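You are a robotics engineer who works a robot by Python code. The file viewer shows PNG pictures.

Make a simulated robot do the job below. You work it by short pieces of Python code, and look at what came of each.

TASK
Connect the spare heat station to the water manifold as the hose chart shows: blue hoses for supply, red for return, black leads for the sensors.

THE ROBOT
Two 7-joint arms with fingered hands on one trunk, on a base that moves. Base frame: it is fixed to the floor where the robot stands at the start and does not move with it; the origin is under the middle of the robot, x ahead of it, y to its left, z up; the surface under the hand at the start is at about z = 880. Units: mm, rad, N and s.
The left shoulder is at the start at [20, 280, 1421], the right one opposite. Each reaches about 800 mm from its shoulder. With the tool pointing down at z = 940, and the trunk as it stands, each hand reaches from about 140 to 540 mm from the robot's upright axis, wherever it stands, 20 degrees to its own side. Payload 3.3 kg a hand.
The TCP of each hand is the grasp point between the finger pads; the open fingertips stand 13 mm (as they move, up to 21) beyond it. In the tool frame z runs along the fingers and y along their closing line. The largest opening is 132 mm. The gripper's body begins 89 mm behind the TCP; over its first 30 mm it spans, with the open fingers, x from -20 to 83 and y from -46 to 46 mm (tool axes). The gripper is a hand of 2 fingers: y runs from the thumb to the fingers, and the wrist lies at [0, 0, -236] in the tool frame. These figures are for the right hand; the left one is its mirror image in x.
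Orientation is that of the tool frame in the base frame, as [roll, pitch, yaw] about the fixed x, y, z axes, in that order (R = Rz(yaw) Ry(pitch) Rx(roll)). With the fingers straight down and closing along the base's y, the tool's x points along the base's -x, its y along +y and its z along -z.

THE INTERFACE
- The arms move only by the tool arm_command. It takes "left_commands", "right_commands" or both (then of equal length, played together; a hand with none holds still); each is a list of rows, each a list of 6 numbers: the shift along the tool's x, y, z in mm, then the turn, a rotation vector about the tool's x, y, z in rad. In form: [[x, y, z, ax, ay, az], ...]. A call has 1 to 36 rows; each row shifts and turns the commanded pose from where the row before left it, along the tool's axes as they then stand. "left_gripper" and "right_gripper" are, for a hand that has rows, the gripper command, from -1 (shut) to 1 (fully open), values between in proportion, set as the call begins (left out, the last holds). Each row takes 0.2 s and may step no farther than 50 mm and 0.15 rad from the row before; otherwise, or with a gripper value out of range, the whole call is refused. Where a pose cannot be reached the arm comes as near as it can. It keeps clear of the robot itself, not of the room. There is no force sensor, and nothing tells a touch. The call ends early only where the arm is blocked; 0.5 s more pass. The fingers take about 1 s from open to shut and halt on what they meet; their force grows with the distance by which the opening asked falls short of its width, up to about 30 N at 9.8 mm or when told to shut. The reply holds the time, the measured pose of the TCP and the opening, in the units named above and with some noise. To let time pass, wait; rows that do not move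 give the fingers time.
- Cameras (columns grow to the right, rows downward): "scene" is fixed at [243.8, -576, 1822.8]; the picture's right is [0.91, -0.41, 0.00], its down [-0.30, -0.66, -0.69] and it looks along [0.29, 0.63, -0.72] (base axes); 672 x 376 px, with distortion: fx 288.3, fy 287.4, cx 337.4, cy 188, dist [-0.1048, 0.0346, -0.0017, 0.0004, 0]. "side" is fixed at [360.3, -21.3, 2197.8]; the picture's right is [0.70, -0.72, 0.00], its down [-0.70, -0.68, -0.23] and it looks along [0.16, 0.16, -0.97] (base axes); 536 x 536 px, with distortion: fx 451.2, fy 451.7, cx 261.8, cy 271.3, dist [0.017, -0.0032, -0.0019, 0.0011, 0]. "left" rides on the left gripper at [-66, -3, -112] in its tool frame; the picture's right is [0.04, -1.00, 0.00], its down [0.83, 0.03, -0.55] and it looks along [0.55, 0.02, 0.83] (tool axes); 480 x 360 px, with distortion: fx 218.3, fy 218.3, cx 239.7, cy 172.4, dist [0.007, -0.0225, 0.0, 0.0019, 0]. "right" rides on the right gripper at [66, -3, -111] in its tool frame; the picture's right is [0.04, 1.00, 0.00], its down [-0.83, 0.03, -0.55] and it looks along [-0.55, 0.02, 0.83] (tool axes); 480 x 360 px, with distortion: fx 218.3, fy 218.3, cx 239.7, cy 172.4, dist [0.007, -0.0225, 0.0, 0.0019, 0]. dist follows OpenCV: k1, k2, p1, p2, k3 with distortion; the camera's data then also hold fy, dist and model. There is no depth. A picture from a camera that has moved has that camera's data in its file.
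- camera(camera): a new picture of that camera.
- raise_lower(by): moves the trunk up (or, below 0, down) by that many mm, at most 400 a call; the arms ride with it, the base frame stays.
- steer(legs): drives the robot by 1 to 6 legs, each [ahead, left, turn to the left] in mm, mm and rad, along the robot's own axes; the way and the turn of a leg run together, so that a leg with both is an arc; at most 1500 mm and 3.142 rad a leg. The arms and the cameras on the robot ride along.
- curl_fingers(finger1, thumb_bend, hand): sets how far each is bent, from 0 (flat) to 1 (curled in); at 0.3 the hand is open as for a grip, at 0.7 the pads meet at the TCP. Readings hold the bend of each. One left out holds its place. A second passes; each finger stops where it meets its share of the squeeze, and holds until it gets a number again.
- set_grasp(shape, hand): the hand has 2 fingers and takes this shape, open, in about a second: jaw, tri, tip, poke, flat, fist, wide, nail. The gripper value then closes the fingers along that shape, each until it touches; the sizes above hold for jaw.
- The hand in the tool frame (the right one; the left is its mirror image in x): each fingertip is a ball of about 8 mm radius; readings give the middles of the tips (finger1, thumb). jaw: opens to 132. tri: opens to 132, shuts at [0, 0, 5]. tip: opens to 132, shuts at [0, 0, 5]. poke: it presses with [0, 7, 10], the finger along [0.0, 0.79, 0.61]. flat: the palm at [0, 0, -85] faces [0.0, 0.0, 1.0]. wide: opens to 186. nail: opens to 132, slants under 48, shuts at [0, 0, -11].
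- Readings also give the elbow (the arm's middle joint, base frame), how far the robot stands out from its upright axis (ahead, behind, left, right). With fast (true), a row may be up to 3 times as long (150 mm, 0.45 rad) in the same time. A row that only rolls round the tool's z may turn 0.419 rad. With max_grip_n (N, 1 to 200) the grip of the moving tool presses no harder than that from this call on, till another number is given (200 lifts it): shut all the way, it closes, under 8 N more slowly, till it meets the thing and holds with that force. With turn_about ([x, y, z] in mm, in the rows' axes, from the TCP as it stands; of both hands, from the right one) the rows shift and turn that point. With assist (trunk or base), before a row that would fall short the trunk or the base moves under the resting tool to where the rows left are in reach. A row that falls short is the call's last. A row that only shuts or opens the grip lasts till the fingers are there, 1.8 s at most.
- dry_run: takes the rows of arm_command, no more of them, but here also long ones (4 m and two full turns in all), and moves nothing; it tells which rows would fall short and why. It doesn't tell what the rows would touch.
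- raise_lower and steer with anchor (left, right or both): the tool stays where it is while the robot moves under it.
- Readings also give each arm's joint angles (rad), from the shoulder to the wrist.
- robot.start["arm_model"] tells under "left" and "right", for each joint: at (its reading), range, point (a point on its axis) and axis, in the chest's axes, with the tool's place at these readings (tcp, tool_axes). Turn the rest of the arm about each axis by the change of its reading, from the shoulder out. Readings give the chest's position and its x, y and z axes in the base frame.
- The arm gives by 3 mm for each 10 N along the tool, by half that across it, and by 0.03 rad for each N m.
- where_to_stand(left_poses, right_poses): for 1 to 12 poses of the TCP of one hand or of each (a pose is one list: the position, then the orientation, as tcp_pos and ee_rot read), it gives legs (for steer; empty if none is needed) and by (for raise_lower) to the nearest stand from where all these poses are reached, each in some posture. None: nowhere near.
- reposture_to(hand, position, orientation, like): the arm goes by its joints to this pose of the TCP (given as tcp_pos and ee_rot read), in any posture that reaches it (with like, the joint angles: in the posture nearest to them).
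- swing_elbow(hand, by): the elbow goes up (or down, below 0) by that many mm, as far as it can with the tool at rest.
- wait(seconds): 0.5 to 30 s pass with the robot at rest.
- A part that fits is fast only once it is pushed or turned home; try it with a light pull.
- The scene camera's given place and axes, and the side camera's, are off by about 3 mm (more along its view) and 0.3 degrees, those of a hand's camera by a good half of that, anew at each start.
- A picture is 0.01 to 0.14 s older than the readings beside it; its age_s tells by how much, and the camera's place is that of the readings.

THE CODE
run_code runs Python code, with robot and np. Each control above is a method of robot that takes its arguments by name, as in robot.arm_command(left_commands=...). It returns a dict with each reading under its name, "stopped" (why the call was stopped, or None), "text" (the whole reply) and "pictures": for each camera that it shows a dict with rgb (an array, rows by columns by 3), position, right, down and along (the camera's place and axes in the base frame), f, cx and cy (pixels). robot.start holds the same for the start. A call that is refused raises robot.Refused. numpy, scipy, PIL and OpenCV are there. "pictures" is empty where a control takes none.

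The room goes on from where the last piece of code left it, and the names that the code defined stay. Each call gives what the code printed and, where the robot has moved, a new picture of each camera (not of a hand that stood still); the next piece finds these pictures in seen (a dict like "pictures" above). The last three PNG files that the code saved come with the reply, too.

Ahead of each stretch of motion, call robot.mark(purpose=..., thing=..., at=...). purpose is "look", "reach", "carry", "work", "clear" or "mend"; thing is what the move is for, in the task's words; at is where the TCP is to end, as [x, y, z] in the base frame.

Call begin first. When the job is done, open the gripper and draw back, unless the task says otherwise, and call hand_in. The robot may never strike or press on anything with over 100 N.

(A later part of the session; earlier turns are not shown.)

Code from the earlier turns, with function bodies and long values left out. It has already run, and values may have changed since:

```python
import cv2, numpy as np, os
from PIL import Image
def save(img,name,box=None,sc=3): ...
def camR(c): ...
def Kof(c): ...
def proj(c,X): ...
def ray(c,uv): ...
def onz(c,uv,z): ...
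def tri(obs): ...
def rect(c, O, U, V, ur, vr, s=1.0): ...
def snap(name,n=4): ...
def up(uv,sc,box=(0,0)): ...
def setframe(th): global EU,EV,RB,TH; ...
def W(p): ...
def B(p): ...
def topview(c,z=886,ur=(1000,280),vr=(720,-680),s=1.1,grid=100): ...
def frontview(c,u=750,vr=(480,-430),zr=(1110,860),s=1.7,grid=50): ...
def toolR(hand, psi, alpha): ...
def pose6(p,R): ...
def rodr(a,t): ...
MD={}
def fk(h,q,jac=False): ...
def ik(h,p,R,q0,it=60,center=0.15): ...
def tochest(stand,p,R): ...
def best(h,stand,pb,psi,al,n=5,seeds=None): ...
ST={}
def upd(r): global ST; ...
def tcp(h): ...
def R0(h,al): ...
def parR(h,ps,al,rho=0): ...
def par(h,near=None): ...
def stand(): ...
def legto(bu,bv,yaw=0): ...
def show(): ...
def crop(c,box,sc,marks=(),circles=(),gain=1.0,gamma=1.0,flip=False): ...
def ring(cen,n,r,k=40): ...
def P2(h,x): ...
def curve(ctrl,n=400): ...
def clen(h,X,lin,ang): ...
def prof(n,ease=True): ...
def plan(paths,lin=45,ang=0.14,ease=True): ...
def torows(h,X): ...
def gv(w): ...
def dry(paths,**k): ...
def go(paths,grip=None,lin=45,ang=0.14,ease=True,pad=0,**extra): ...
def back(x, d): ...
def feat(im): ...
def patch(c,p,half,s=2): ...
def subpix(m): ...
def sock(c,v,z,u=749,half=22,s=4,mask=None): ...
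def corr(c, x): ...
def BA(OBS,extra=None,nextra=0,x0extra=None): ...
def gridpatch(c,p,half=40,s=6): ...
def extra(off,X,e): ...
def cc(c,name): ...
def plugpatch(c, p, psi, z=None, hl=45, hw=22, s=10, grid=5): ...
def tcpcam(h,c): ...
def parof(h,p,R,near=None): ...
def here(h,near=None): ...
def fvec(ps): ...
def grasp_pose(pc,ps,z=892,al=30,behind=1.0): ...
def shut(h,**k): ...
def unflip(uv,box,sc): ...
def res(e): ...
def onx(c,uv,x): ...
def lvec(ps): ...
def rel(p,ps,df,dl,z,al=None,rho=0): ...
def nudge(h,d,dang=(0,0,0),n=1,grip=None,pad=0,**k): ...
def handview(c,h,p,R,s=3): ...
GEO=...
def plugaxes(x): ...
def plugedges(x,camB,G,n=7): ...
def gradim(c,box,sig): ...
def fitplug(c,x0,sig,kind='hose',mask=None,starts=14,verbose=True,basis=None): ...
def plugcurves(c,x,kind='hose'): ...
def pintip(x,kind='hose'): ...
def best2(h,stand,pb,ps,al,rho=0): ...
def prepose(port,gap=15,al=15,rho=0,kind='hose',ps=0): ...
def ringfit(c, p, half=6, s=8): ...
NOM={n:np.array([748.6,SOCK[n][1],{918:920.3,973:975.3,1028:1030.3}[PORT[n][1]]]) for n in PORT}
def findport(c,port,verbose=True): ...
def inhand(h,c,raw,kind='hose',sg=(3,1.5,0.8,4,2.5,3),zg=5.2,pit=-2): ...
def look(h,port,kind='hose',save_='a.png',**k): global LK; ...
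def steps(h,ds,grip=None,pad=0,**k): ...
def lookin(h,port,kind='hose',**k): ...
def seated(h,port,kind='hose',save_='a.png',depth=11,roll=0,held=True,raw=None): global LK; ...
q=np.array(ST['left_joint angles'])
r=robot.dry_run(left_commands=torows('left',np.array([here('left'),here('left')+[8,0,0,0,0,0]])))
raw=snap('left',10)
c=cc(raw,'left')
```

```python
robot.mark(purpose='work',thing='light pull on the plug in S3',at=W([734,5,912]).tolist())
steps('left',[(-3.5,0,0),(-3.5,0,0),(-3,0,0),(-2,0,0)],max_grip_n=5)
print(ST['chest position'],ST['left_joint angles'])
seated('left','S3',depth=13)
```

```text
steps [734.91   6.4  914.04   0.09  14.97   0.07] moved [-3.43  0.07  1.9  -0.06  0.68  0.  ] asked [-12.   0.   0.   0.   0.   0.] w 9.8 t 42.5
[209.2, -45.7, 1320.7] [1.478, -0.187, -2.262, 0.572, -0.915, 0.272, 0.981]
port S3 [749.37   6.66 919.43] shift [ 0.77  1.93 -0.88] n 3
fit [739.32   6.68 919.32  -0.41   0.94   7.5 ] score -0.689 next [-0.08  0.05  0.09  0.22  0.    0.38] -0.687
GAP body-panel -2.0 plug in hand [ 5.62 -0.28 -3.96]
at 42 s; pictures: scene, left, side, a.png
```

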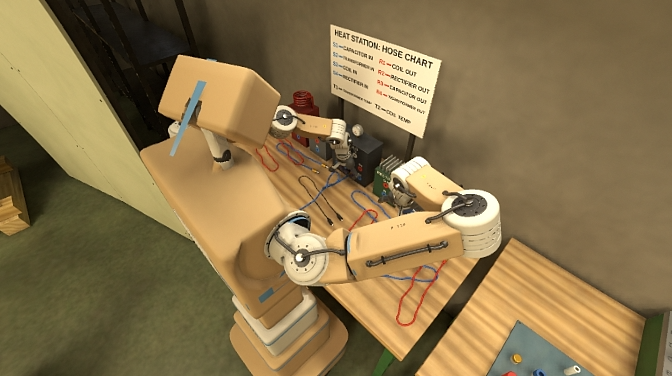

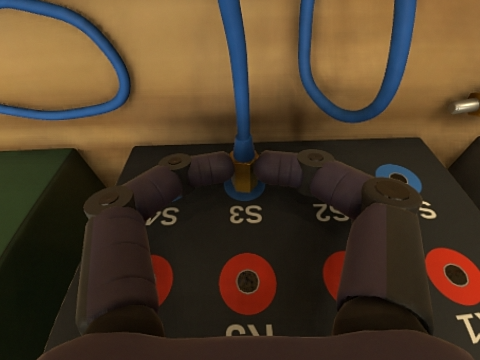

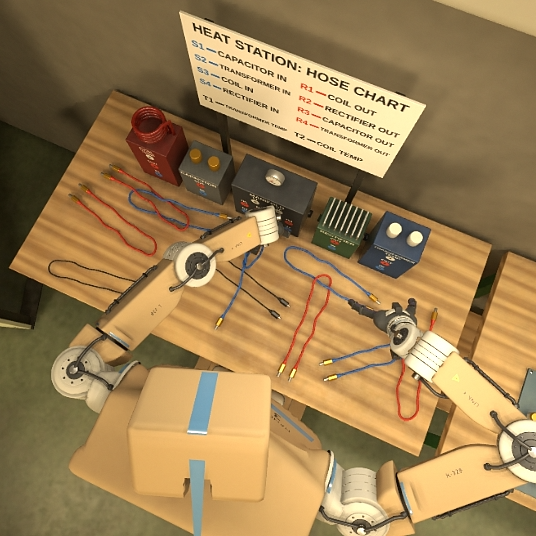

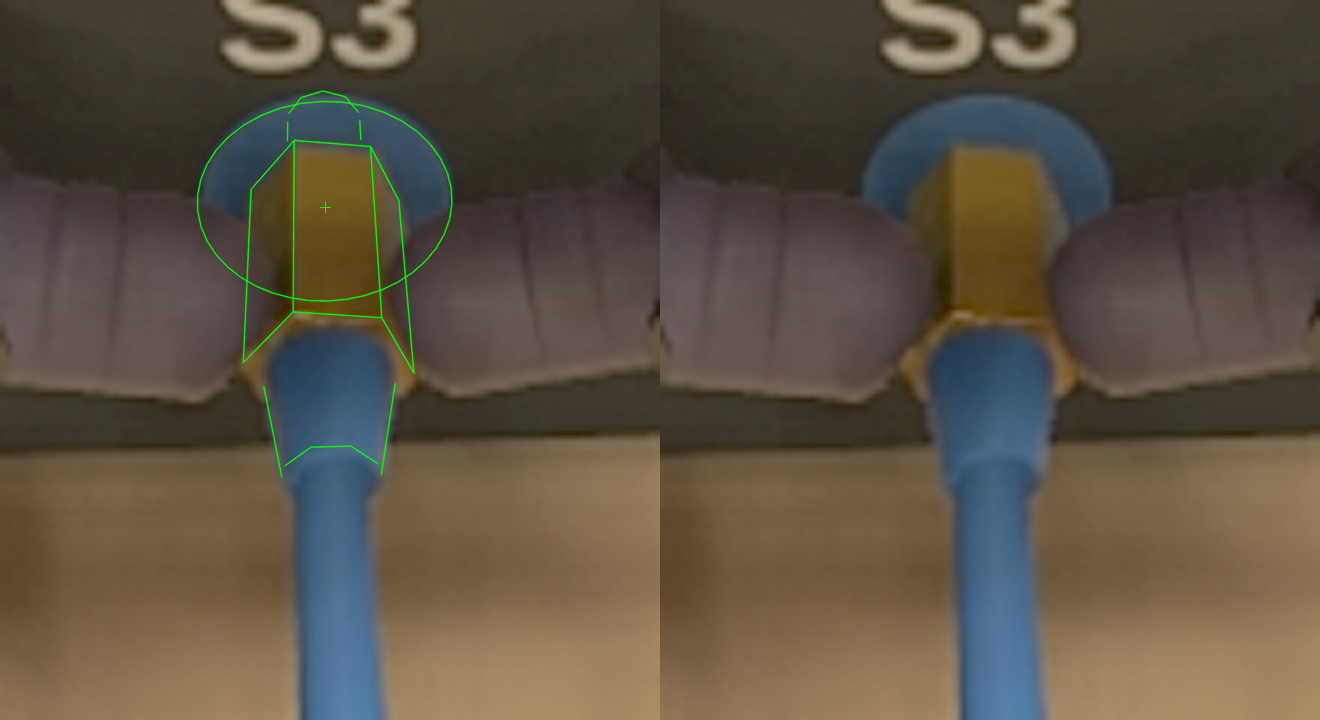

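```python
def overhead(name='a.png',ur=(790,300),vr=(680,-620),s=1.15):
    global SD
    SD=cc(snap('side',5),'side');Image.fromarray(topview(SD,886,ur,vr,s)).save(name)
overhead()
yb=fitplug(SD,[390,-5,887,168,0,0],[8,8,0,10,0,0])
Image.fromarray(plugpatch(SD,yb[:3],yb[3],s=6)).save('b.png')
```

```text
fit [392.08  21.52 887.   171.67   0.     0.  ] score -0.279 next [ -3.13 -12.08   0.   -19.03   0.     0.  ] -0.250
at 42 s; pictures: a.png, b.png
```

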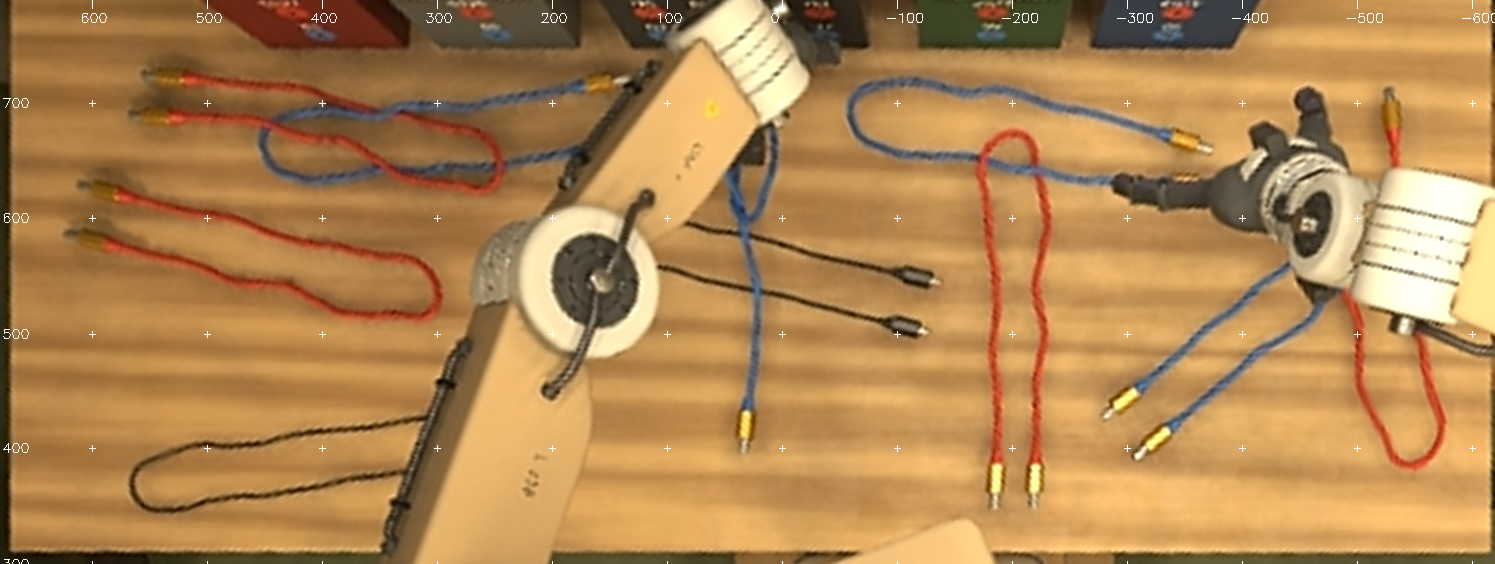

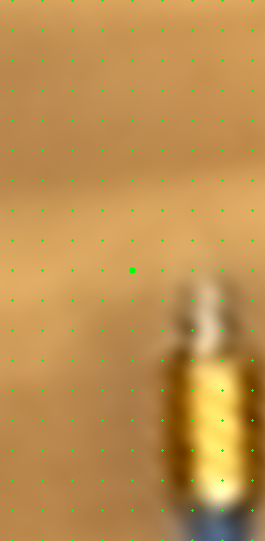

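```python
yb=fitplug(SD,[421,32,887,177,0,0],[3,3,0,5,0,0])
AL=10
def ztouch(al): a=np.radians(al);return 880.3-4.3*np.cos(a)+7*np.sin(a)
def gpose(y,al=None,behind=4.5,dz=0.8):
    al=AL if al is None else al
    return rel(y[:2],y[3],12*np.sin(np.radians(al))-behind,-1.0,ztouch(al)+dz,al)
g=gpose(yb);print(g)
sh=np.array([163,-70])-stand()[:2]
hv=back(g,42);hv[:2]-=sh;hv[2]+=60
x0=here('left',360)
path=[x0,x0+[-2,0,0,0,0,0],x0+[-14,0,45,0,0,0],[600,20,1010,300,14],hv]
r=dry({'left':path})
if 'short' not in r['text']:
    robot.mark(purpose='clear',thing='plug in S3',at=W((x0+[-14,0,45,0,0,0])[:3]).tolist())
    upd(robot.arm_command(left_commands=[[0.]*6],left_gripper=gv(26)))
    robot.mark(purpose='reach',thing='other plug of the blue hose',at=W(g[:3]).tolist())
    go({'left':path})
    upd(robot.steer(legs=[legto(163,-70)]));print(stand())
    if not ST['stopped']: upd(robot.raise_lower(by=-60))
    show()
    c=cc(snap('left',4),'left');yb=fitplug(c,yb,[3,3,0,5,0,0])
    u,v=proj(c,W(yb[:3])).astype(int);Image.fromarray(crop(c,(u-60,v-45,u+60,v+55),6,[],plugcurves(c,yb),gamma=0.7,flip=True)).save('a.png')
```

```text
fit [420.9   29.38 887.   175.99   0.     0.  ] score -0.778 next [-0.07  0.06  0.    0.14  0.    0.  ] -0.778
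[423.38  30.21 878.08 175.99  10.     0.  ]
25 rows: every row is in reach
left fingertips at the last pose, as now bent (base frame): [[410.0, 149.0, 988.0], [418.0, 124.0, 990.0]]
left 25 rows -> [434.42 -14.37 977.5  176.15  10.14   0.03] err [-2.34 -0.33 -1.94  0.17  0.14  0.03] w 24.2 q [ 1.98 -0.02 -2.25  1.98 -0.75  0.29 -1.29]
[168.21 -68.48   0.3 ]
t 52.4 stand [168.24 -68.7    0.3 ] chest [187.4, -7.6, 1260.2]
left [425.7   30.78 917.   176.28   9.91   0.09] w 24.2 q [ 1.76  0.11 -1.96  1.96 -1.13  0.19 -1.39] tips [[0.0, 21.0, -10.4], [-0.9, -21.8, -11.0]]
right [ 605.93 -298.19 1032.2    24.96   30.08    0.08] w 132.1 q [ 1.63  0.85 -1.42  2.15 -1.36 -0.28  0.83] tips [[-0.3, 73.7, 4.9], [0.1, -73.9, 4.9]]
fit [421.12  32.21 887.   174.17   0.     0.  ] score -0.661 next [-0.01  0.01  0.    0.    0.    0.  ] -0.661
at 52 s; pictures: scene, right, left, side, a.png
```

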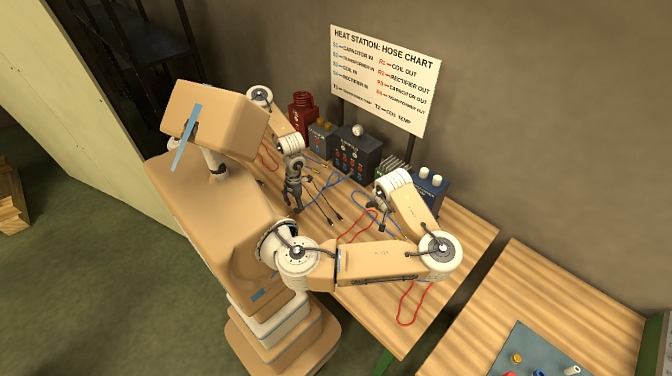

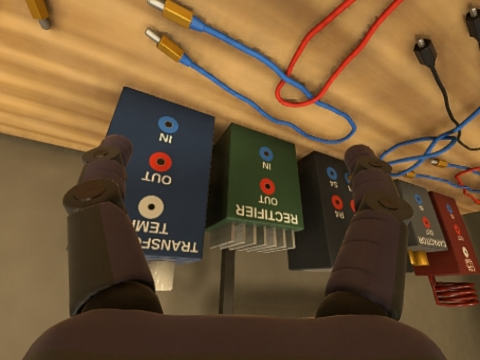

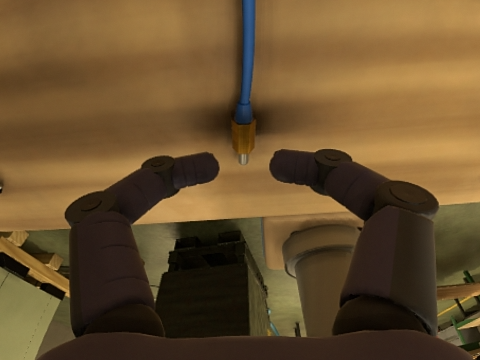

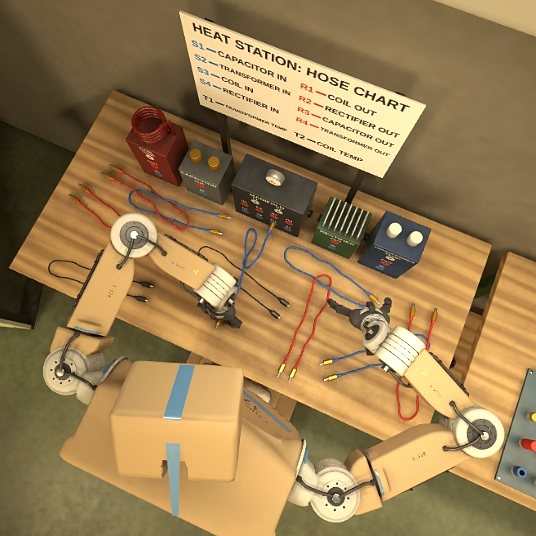

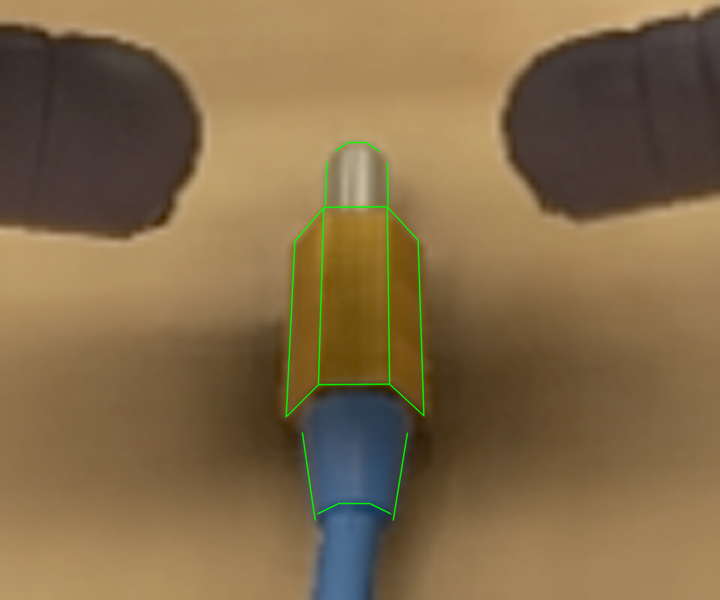

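```python
def herez(h,near=None):
    x=here(h,near);x[2]=0.5*(x[2]+par(h)[2]);return x
def take(h,y,kind='hose',al=None,behind=4.5,dz=0.8,save_='a.png',force=8):
    g=gpose(y,al,behind,dz)
    if h=='right': g[:3]+=2*lvec(y[3])*0
    x0=herez(h,g[3])
    go({h:[x0,back(g,12),g]},lin=20)
    shut(h,max_grip_n=force)
    return gripcheck(h,y,kind,save_)
def gripcheck(h,y,kind='hose',save_='a.png'):
    raw=snap(h,3);c=cc(raw,h);print(here(h,y[3]),par(h)[2])
    y2=inhand(h,c,raw,kind,sg=(3,1.5,1.5,4,4,6),zg=7,pit=-here(h)[4]+1)
    Image.fromarray(crop(c,(185,110,315,215),6,[],plugcurves(c,y2,kind),gamma=0.7,flip=True)).save(save_);return y2
take('left',yb)
Image.fromarray(np.hstack([crop(snap('right',3),(370,80,480,210),6,gamma=0.7,flip=True),crop(snap('side',4),(205,200,315,330),6,gamma=0.8)])).save('b.png')
```

```text
left 3 rows -> [424.54  31.95 876.9  174.22   9.97   0.09] err [ 0.91 -1.01 -1.18  0.05 -0.03  0.09] w 25.1 q [ 1.66  0.08 -2.03  1.89 -1.09  0.11 -1.47]
shut w 17.4 [[-0.6, 15.8, -11.3], [0.4, -15.4, -11.4]] t 53.9
[423.04  32.04 877.64 174.26   9.85   0.16] 876.5
fit [419.91  32.86 886.07 175.35   1.33   1.75] score -0.702 next [ 0.23 -0.    0.21  0.04 -0.16 -0.37] -0.702
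 in hand (fwd,left,up) [ 4.6  -0.48  7.77] yaw/pitch/roll [ 1.1  -8.52  1.78] tip [30.3   0.01  3.91]
at 54 s; pictures: scene, left, side, a.png, b.png
```

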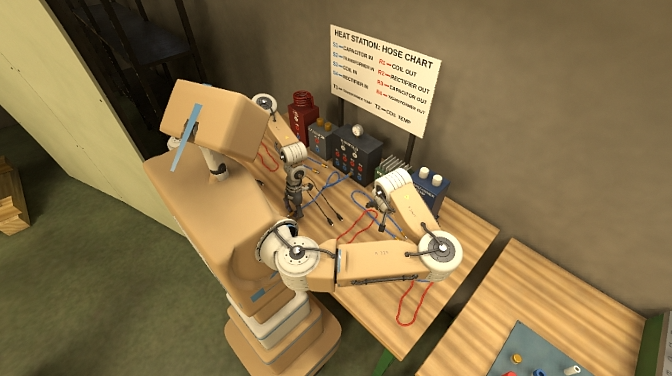

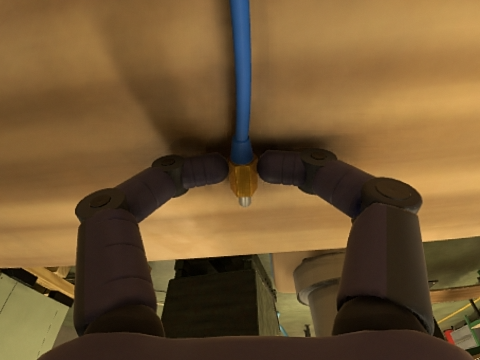

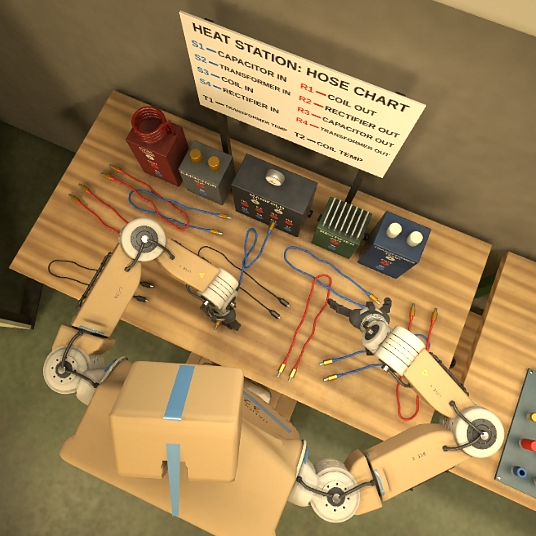

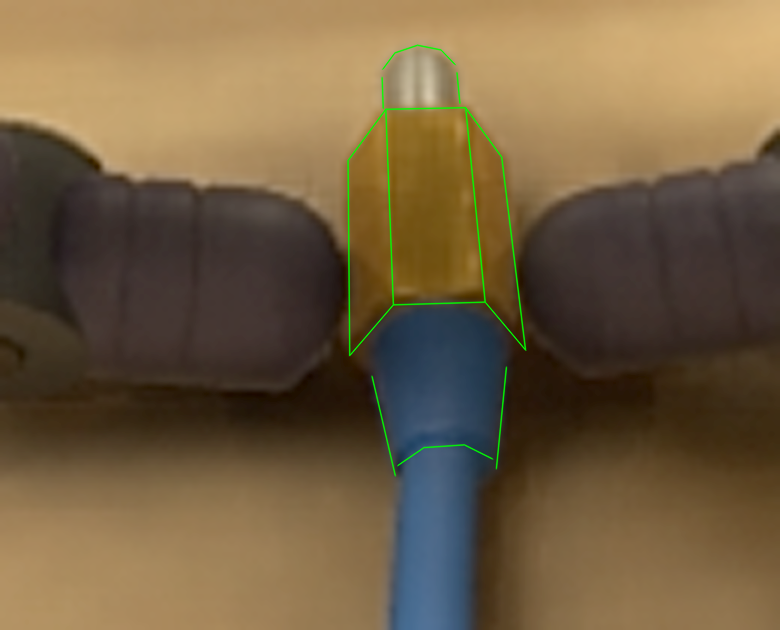

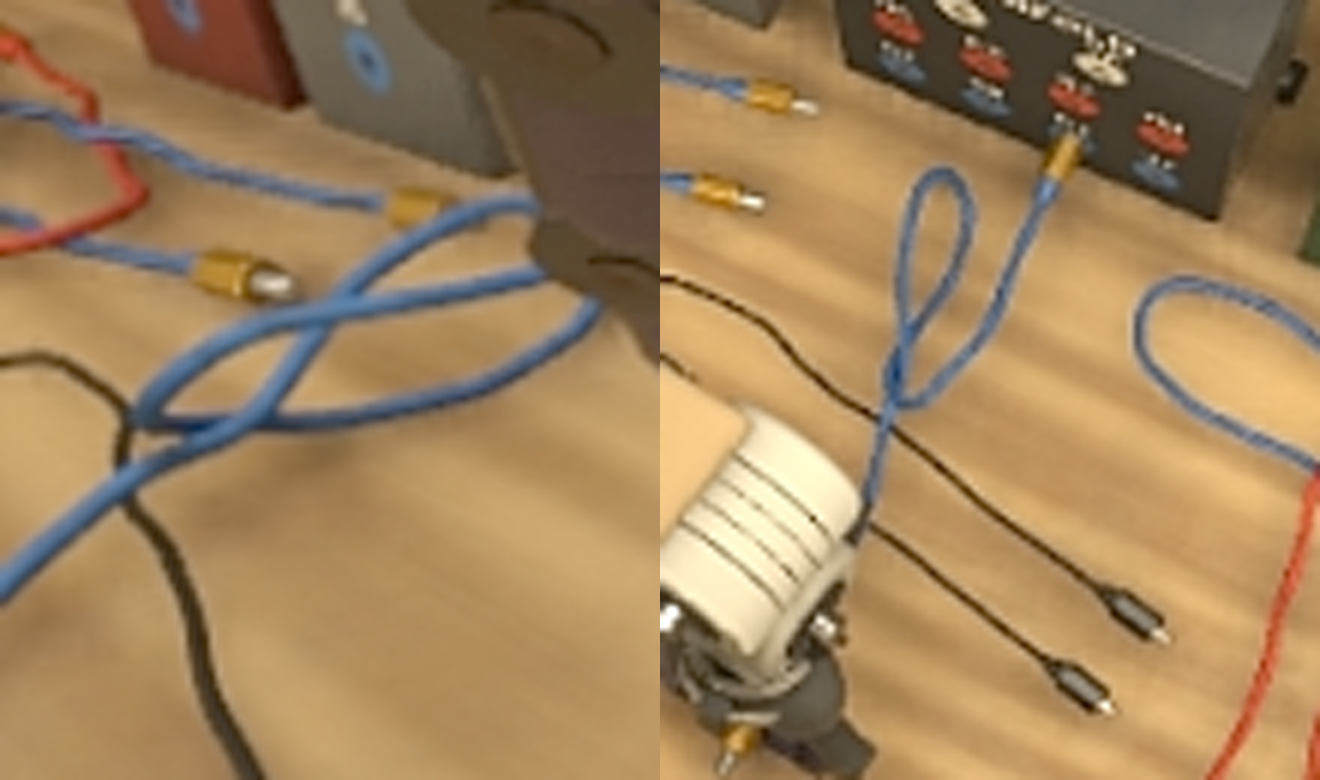

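```python
robot.mark(purpose='carry',thing='blue hose plug to COIL IN',at=W([735,387,914]).tolist())
steps('left',[(0,0,1.2),(0,0,0.8),(0,0,2),(0,0,8),(0,0,12)],max_grip_n=12)
print(ST['left_fingertips'])
raw=snap('left',3);c=cc(raw,'left');y2=inhand('left',c,raw,sg=(4,1.5,1.5,4,4,6),zg=6,pit=-3)
Image.fromarray(crop(c,(185,110,315,215),6,[],plugcurves(c,y2),gamma=0.7,flip=True)).save('a.png')
```

```text
steps [423.78  32.94 900.98 174.29   9.89   0.24] moved [ 0.74  0.9  23.35  0.03  0.04  0.09] asked [ 0.  0. 24.  0.  0.  0.] w 10.0 t 55.4
[[-0.1, 11.9, -11.2], [0.0, -13.6, -12.4]]
fit [421.83  32.68 907.79 174.26   6.04   2.73] score -0.665 next [ 0.01 -0.02  0.01 -0.03 -0.01  0.36] -0.665
 in hand (fwd,left,up) [3.06 0.48 6.37] yaw/pitch/roll [-0.01 -3.84  2.49] tip [29.    0.47  4.63]
at 55 s; pictures: scene, left, side, a.png
```

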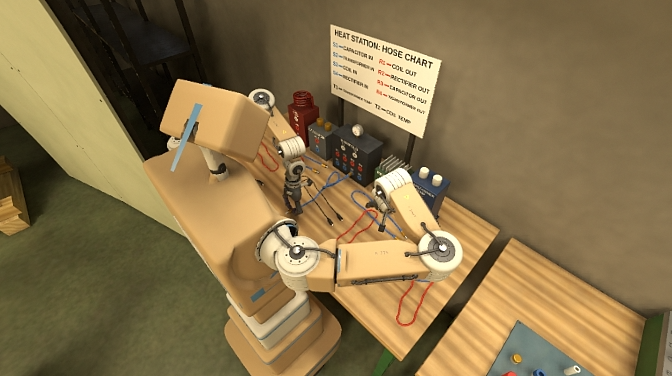

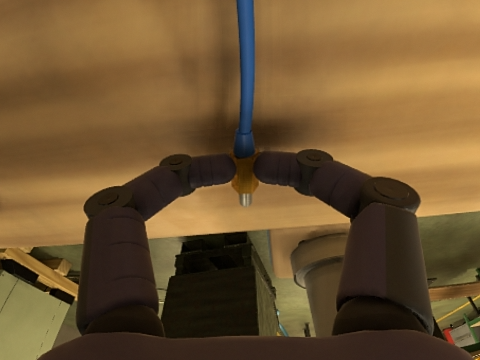

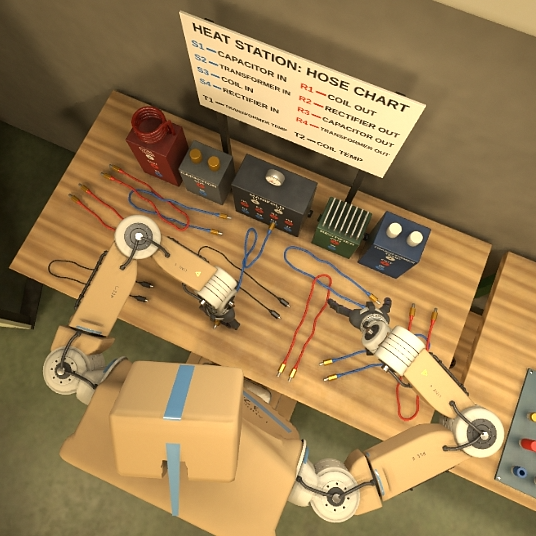

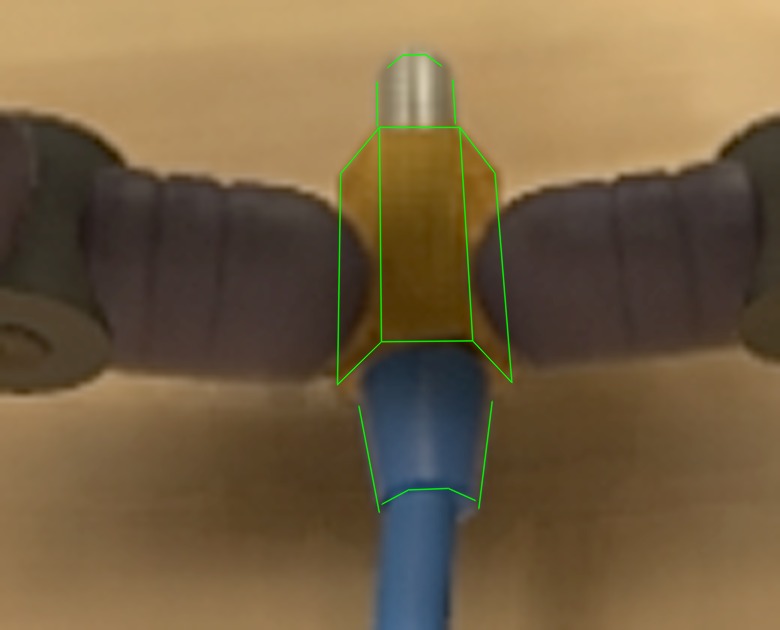

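```python
def prepose(h,port,tip,gap=14,al=14,rho=0,ps=0):
    R=RB.T@parR('left',ps,al,rho)
    t=R@np.array([tip[0],-tip[1],-tip[2]])
    return np.r_[NOM[port]+[1.5,1,-0.7]-[gap,0,0]-t+[-3,0,2],ps,al,rho]
pre=prepose('left','coil_in',[29,0.5,4.6],ps=360);print(pre)
x0=here('left',180)
path=[x0,[445,90,1010,205,12],[590,330,1010,320,14],[655,386,935,360,14],pre]
r=dry({'left':path},lin=38)
r2=robot.dry_run(left_commands=torows('left',plan({'left':path},lin=45,ang=0.15)['left'])+torows('left',np.array([pre,pre+[42,0,4,0,0,0]])));print(r2['text'][:200])
if 'short' not in r['text']:
    go({'left':path},lin=38)
    d=look('left','coil_in',zg=6)
```

```text
[706.07 387.3  910.12 360.    14.     0.  ]
26 rows: every row is in reach
left fingertips at the last pose, as now bent (base frame): [[532.0, 593.0, 923.0], [523.0, 617.0, 923.0]]
every row is in reach
left fingertips at the last pose, as now bent (base frame): [[571.0, 608.0, 927.0], [563.0, 631.0, 927.0]]
left 26 rows -> [706.15 387.42 912.3  360.02  13.92   0.03] err [ 0.08  0.12  2.18  0.02 -0.08  0.03] w 0.2 q [ 1.62  0.69 -2.    0.89 -1.02  0.21  0.3 ]
fit [700.89 389.5  916.25  -0.47  15.92   0.47] score -0.287 next [ 6.33 -1.76  2.05  4.27 -0.47 -0.12] -0.273
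 in hand (fwd,left,up) [-4.75  0.73  5.97] yaw/pitch/roll [-0.38  1.98  0.32] tip [21.23  0.55  6.87]
port coil_in [751.61 389.63 919.16] shift [ 3.01  2.81 -1.16] n 2
tip->port [25.71  0.33 -4.21] plug yaw/pitch [-0.47 15.92]
at 62 s; pictures: scene, left, side, a.png
```

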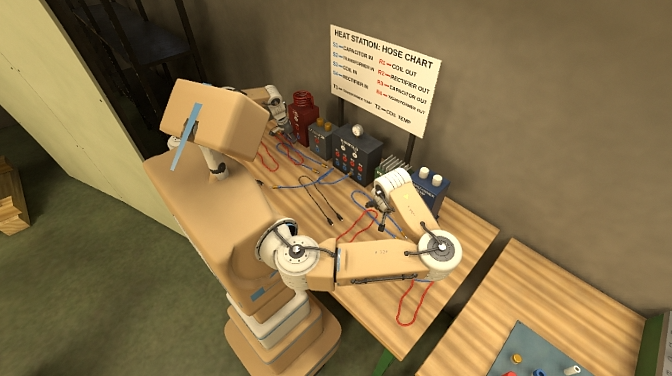

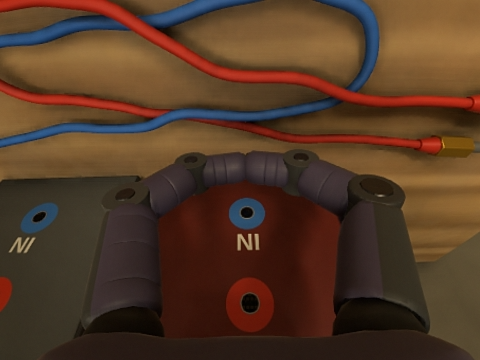

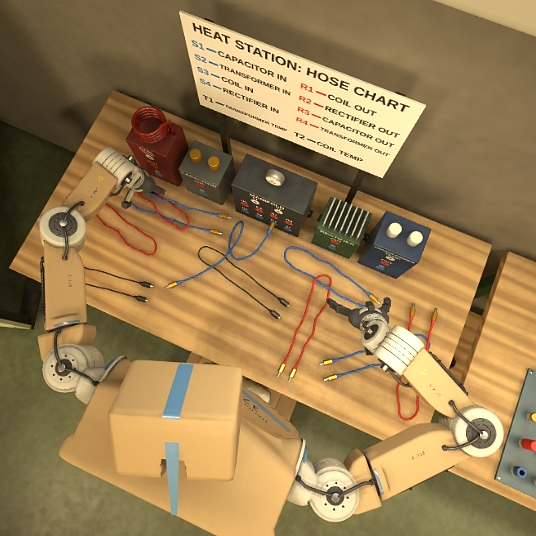

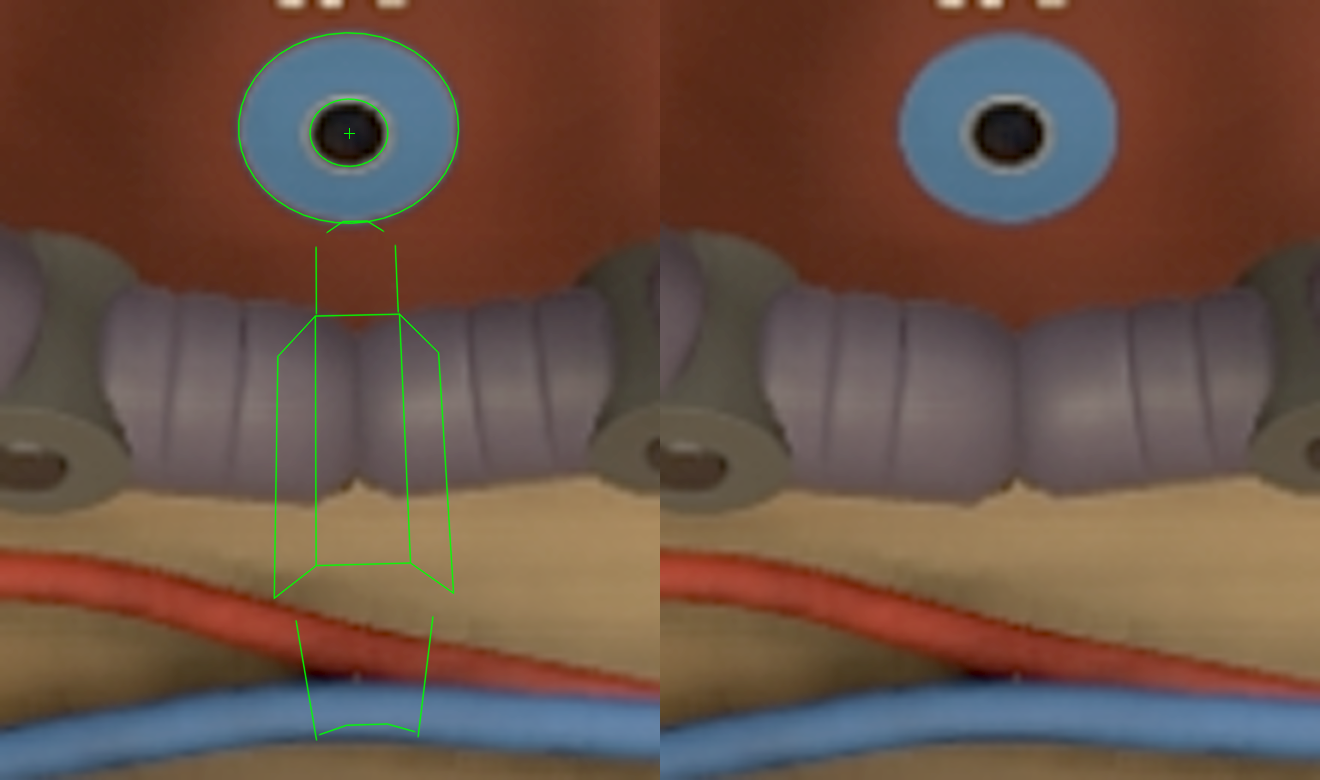

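```python
overhead(ur=(790,330),vr=(450,-150),s=2.2)
yb=fitplug(SD,[456,200,887,128,0,0],[8,8,0,10,0,0])
Image.fromarray(np.hstack([crop(snap('right',3),(370,80,480,210),6,gamma=0.7,flip=True),crop(snap('scene',4),(262,130,372,260),6,gamma=0.8)])).save('b.png')
```

```text
fit [463.18 203.7  887.   136.14   0.     0.  ] score -0.759 next [ 0.72 -0.61  0.   -0.84  0.    0.  ] -0.757
at 62 s; pictures: a.png, b.png
```

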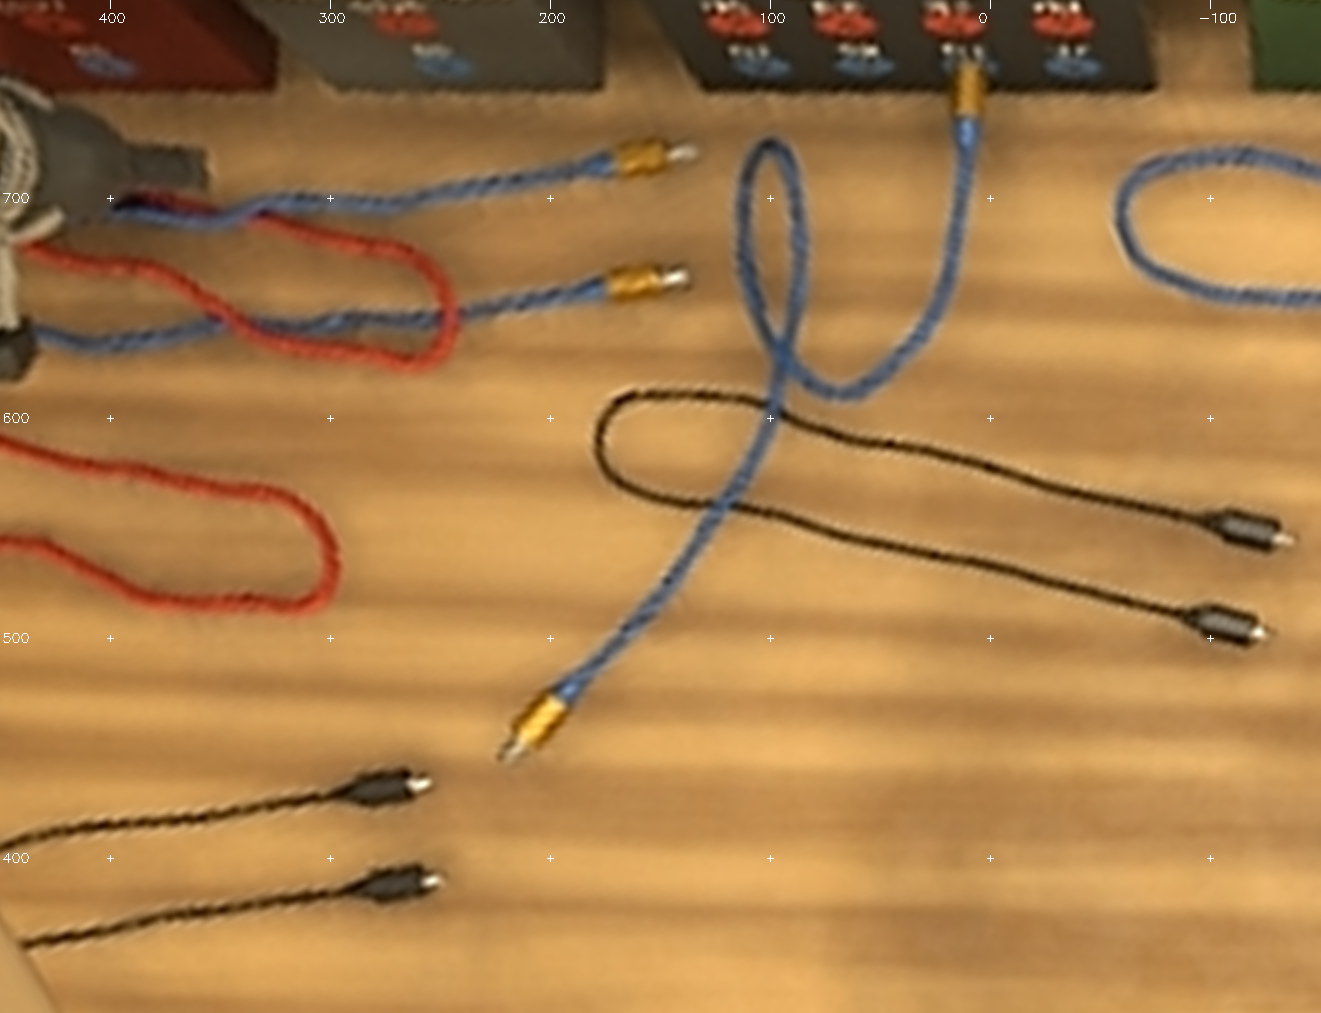

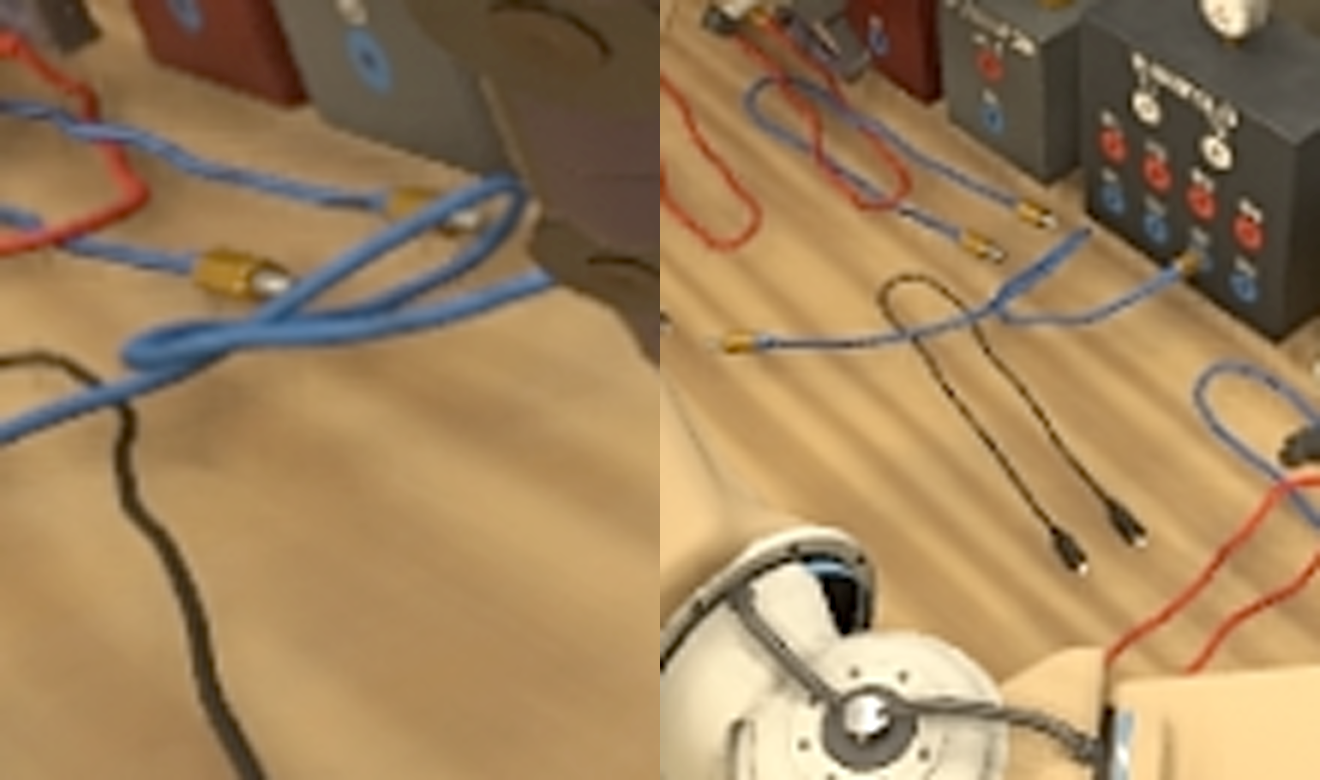

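```python
def chestT():
    return np.array(ST['chest position']),np.array(ST['chest axes']).T
def sols(h,x,n=40,stand_=None,seed=0):
    p,R=P2(h,x)
    if stand_ is None: cp,cR=chestT();p,R=cR.T@(p-cp),cR.T@R
    else: p,R=tochest(stand_,p,R)
    lo,hi=MD[h]['rng'].T;rs=np.random.RandomState(seed);out=[]
    for i in range(n):
        q,e,mg=ik(h,p,R,lo+(hi-lo)*rs.rand(7),45)
        if e<3 and not any(np.abs(q-o[1]).max()<0.25 for o in out): out.append((mg,q))
    out.sort(key=lambda a:-a[0]);return out
for x in([463,204,880,136,10,0],[463,204,880,136,18,0],[520,260,980,90,12,0],[600,340,980,40,12,0],[740,387,914,0,14,0]):
    print(x)
    for mg,q in sols('left',x): print('   %.2f'%mg,q)
```

```text
[463, 204, 880, 136, 10, 0]
   0.26 [ 1.71  0.52 -2.13  1.98 -1.21  0.02 -2.51]
[463, 204, 880, 136, 18, 0]
   0.25 [ 1.73  0.36 -2.21  1.83 -1.22  0.18 -2.52]
[520, 260, 980, 90, 12, 0]
   0.12 [ 2.02  0.61 -2.15  1.99 -1.35  0.14  2.85]
[600, 340, 980, 40, 12, 0]
   0.17 [ 2.12 -0.23  2.38  1.77  0.67  0.23  2.31]
   0.15 [ 1.93  0.85 -2.05  1.68 -1.31 -0.01  1.5 ]
   0.08 [-0.93  2.48  0.53  1.75 -0.9   0.17  1.65]
   0.01 [ 1.81 -0.39  1.85  1.7   1.18  0.06  2.52]
[740, 387, 914, 0, 14, 0]
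   0.50 [ 1.    0.22  0.26  0.74  0.3  -1.51 -2.21]
   0.49 [ 0.97  0.28  0.29  0.76 -0.23 -1.51 -1.75]
   0.46 [ 1.1   0.4   0.13  0.5  -0.76 -1.33 -1.22]
   0.18 [ 1.56  0.39 -2.39  0.38 -0.84  0.67  0.37]
at 62 s; pictures: none, as the robot has not moved
```

```python
for hz in(1260,1340):
  for bv in(-130,-190,-250,-310):
    o=sols('left',[463,204,880,136,12,0],n=14,stand_=(165,bv,hz,0))
    print(hz,bv,[('%.2f'%mg,q.round(2).tolist()) for mg,q in o[:3]])
```

```text
1260 -130 [('0.22', [1.71, 0.69, -2.17, 1.96, -1.25, 0.01, -2.69])]
1260 -190 [('0.10', [1.72, 0.86, -2.18, 1.9, -1.27, -0.01, -2.9]), ('0.00', [1.72, -0.4, 2.18, 1.95, 0.88, 0.1, -2.26])]
1260 -250 [('0.12', [1.54, -0.28, 1.9, 1.83, 1.11, 0.05, -2.29]), ('0.06', [-1.07, 2.48, 0.19, 1.87, -0.68, 0.17, -2.94])]
1260 -310 [('0.31', [1.51, -0.09, 1.85, 1.67, 1.15, 0.07, -2.34])]
1340 -130 [('0.19', [1.45, 0.64, -2.13, 1.74, -1.16, -0.13, -2.81])]
1340 -190 [('0.01', [1.44, -0.39, 2.12, 1.73, 0.89, -0.02, -2.07]), ('0.00', [1.47, 0.79, -2.17, 1.7, -1.12, -0.12, -3.0])]
1340 -250 [('0.13', [1.25, -0.27, 1.8, 1.59, 1.16, -0.13, -2.05]), ('0.05', [1.19, 0.98, -1.7, 1.55, -1.32, -0.24, 2.95]), ('0.03', [0.14, 0.11, 0.49, 1.69, -0.44, -1.97, 0.72])]
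1340 -310 [('0.27', [1.22, -0.07, 1.76, 1.42, 1.2, -0.13, -2.08]), ('0.12', [1.06, 1.06, -1.49, 1.37, -1.35, -0.26, 2.67]), ('0.09', [0.22, 0.2, 0.64, 1.54, -0.57, -1.92, 0.68])]
at 62 s; pictures: none, as the robot has not moved
```

```python
def track(h,X,q0,stand_=None,center=0.15,it=14):
    q=np.array(q0,float);out=[]
    for x in X:
        p,R=P2(h,x)
        if stand_ is None: cp,cR=chestT();p,R=cR.T@(p-cp),cR.T@R
        else: p,R=tochest(stand_,p,R)
        q,e,mg=ik(h,p,R,q,it,center);out.append((e,mg,q.copy()))
    return out
for st in[(165,-70,1260,0),(165,-70,1360,0),(165,-150,1260,0),(165,-150,1360,0),(165,-230,1360,0),(100,-70,1360,0),(60,-70,1300,0),(20,-70,1260,0),(60,-130,1300,0)]:
    s=''
    for a_ in(8,18):
        X_=[[463,204,880,ps,a_,0] for ps in range(30,150,5)]
        o=track('left',X_,[1.7,0.6,-2.0,1.8,-1.2,0,1.5],st,it=24)
        ok=[X_[i][3] for i,(e,mg,q) in enumerate(o) if e<3 and mg>0.08]
        s+='  al %d: max psi %s'%(a_,max(ok) if ok else None)
    print(st,s)
```

```text
(165, -70, 1260, 0)   al 8: max psi 75  al 18: max psi 55
(165, -70, 1360, 0)   al 8: max psi 95  al 18: max psi 80
(165, -150, 1260, 0)   al 8: max psi 95  al 18: max psi 80
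(165, -150, 1360, 0)   al 8: max psi 115  al 18: max psi 100
(165, -230, 1360, 0)   al 8: max psi 135  al 18: max psi 125
(100, -70, 1360, 0)   al 8: max psi 115  al 18: max psi 90
(60, -70, 1300, 0)   al 8: max psi 110  al 18: max psi 90
(20, -70, 1260, 0)   al 8: max psi 110  al 18: max psi 85
(60, -130, 1300, 0)   al 8: max psi 120  al 18: max psi 95
at 62 s; pictures: none, as the robot has not moved
```

```python
for st in[(168,-69,1360,0),(168,-69,1400,0),(168,-69,1440,0),(168,-69,1470,0),(168,-110,1420,0)]:
    s=''
    for a_ in(0,4,8):
        X_=[[463,204,878,ps,a_,0] for ps in range(30,165,5)]
        o=track('left',X_,[1.5,0.6,-2.0,1.6,-1.2,0,1.5],st,it=24)
        ok=[X_[i][3] for i,(e,mg,q) in enumerate(o) if e<3 and mg>0.08]
        s+='  al %d: max psi %s %s'%(a_,max(ok) if ok else None,o[21][2].round(2) if a_==4 else '')
    print(st,s)
```

```text
(168, -69, 1360, 0)   al 0: max psi 105   al 4: max psi 100 [ 0.83  0.64 -1.25  1.73 -1.47 -0.59  3.  ]  al 8: max psi 95 
(168, -69, 1400, 0)   al 0: max psi 160   al 4: max psi 160 [ 0.65  0.58 -1.06  1.55 -1.47 -0.73  3.  ]  al 8: max psi 160 
(168, -69, 1440, 0)   al 0: max psi 160   al 4: max psi 160 [ 0.47  0.49 -0.82  1.36 -1.42 -0.9   2.81]  al 8: max psi 160 
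(168, -69, 1470, 0)   al 0: max psi 160   al 4: max psi 160 [ 0.06  0.15 -0.07  1.37 -0.83 -1.43  1.67]  al 8: max psi 160 
(168, -110, 1420, 0)   al 0: max psi 140   al 4: max psi 130 [ 0.62  0.68 -1.08  1.49 -1.36 -0.68  2.93]  al 8: max psi 125
at 62 s; pictures: none, as the robot has not moved
```

```python
g=gpose(yb,8,dz=2)
robot.mark(purpose='mend',thing='dropped blue hose plug',at=W(g[:3]).tolist())
upd(robot.raise_lower(by=195));show()
x0=here('left',0)
path=[x0,[600,310,1060,55,10],[490,215,960,120,8],back(g,40)]
r=dry({'left':path})
r=dry({'left':path[:-1]+[back(g,30),g]})
```

```text
t 64.7 stand [168.24 -68.7    0.3 ] chest [185.1, -5.1, 1455.0]
left [ 706.1   385.84 1105.6    -0.1    13.92    0.03] w 0.2 q [ 1.46  0.67 -1.56  0.72 -1.22 -0.02  0.04] tips [[0.9, 4.8, -11.1], [-0.6, -7.4, -12.8]]
right [ 606.94 -297.18 1225.2    24.89   30.02   -0.13] w 132.1 q [ 1.5   0.83 -1.26  2.13 -1.46 -0.3   0.81] tips [[-0.3, 73.7, 4.9], [0.1, -73.9, 4.9]]
19 rows: every row is in reach
left fingertips at the last pose, as now bent (base frame): [[374.0, 351.0, 929.0], [369.0, 340.0, 930.0]]
19 rows: every row is in reach
left fingertips at the last pose, as now bent (base frame): [[369.0, 353.0, 890.0], [364.0, 342.0, 891.0]]
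at 65 s; pictures: scene, right, left, side
```

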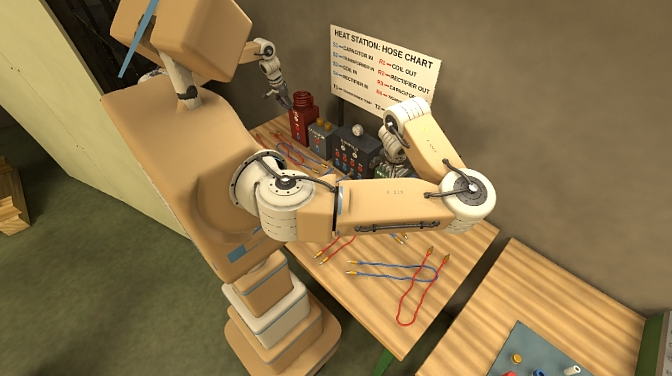

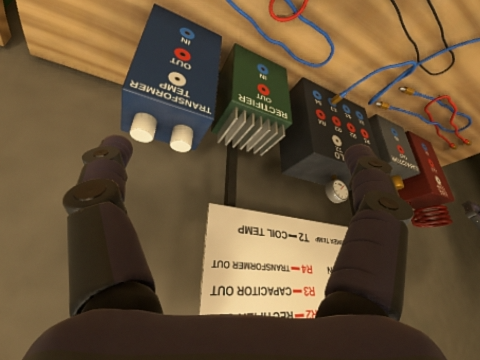

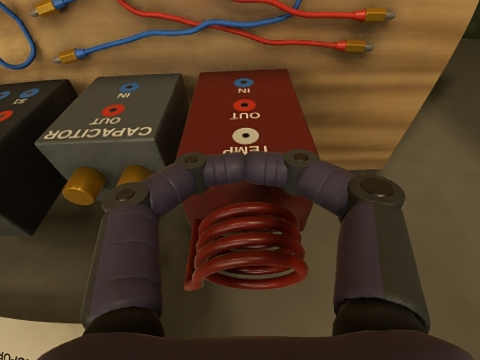

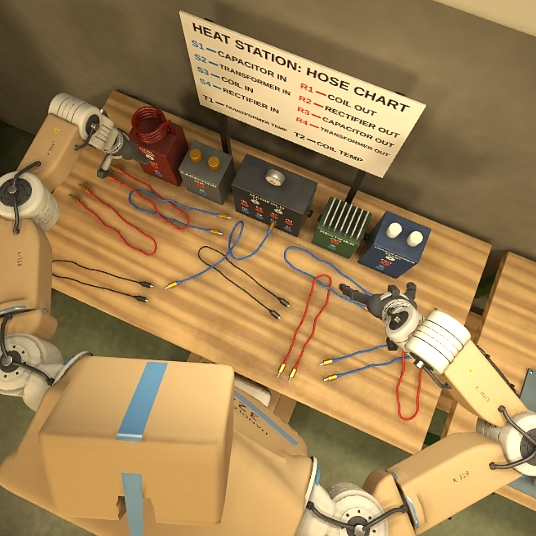

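```python
def hoverfit(h,y,kind='hose',sg=(4,4,0,6,0,0),save_='b.png'):
    c=cc(snap(h,4),h);y=fitplug(c,y,sg,kind)
    u,v=proj(c,W(y[:3])).astype(int);u=int(np.clip(u,70,409));v=int(np.clip(v,45,304))
    Image.fromarray(crop(c,(u-70,v-45,u+70,v+45),4,[],plugcurves(c,y,kind),gamma=0.7,flip=True)).save(save_);return y
go({'left':path},grip={'left':gv(26)})
yb=hoverfit('left',yb)
take('left',yb,al=8,behind=3,dz=2,force=10)
```

```text
left 19 rows -> [466.63 197.89 920.2  136.02   7.96  -0.09] err [-3.3  -0.71  1.57 -0.13 -0.04 -0.09] w 24.9 q [ 0.03  0.05 -0.14  1.62 -0.17 -1.76  1.1 ]
fit [464.15 204.89 887.   136.8    0.     0.  ] score -0.686 next [0.02 0.   0.   0.02 0.   0.  ] -0.686
left 4 rows -> [465.5  203.84 877.9  136.71   7.85  -0.03] err [-0.3  -0.87 -1.12 -0.09 -0.15 -0.03] w 25.1 q [ 0.04  0.07 -0.14  1.45 -0.15 -1.59  1.1 ]
shut w 14.5 [[-0.2, 14.3, -11.0], [-0.1, -15.3, -10.7]] t 73.7
[465.69 207.01 878.12 136.74   7.89   0.01] 877.7
fit [464.08 207.5  885.43 137.79   0.55 -10.05] score -0.720 next [ 0.04 -0.03  0.04 -0.01 -0.11 -0.  ] -0.720
 in hand (fwd,left,up) [2.49 0.75 7.04] yaw/pitch/roll [ 1.06 -7.33 -9.91] tip [28.27  1.23  3.72]
at 74 s; pictures: scene, left, side, b.png, a.png
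```

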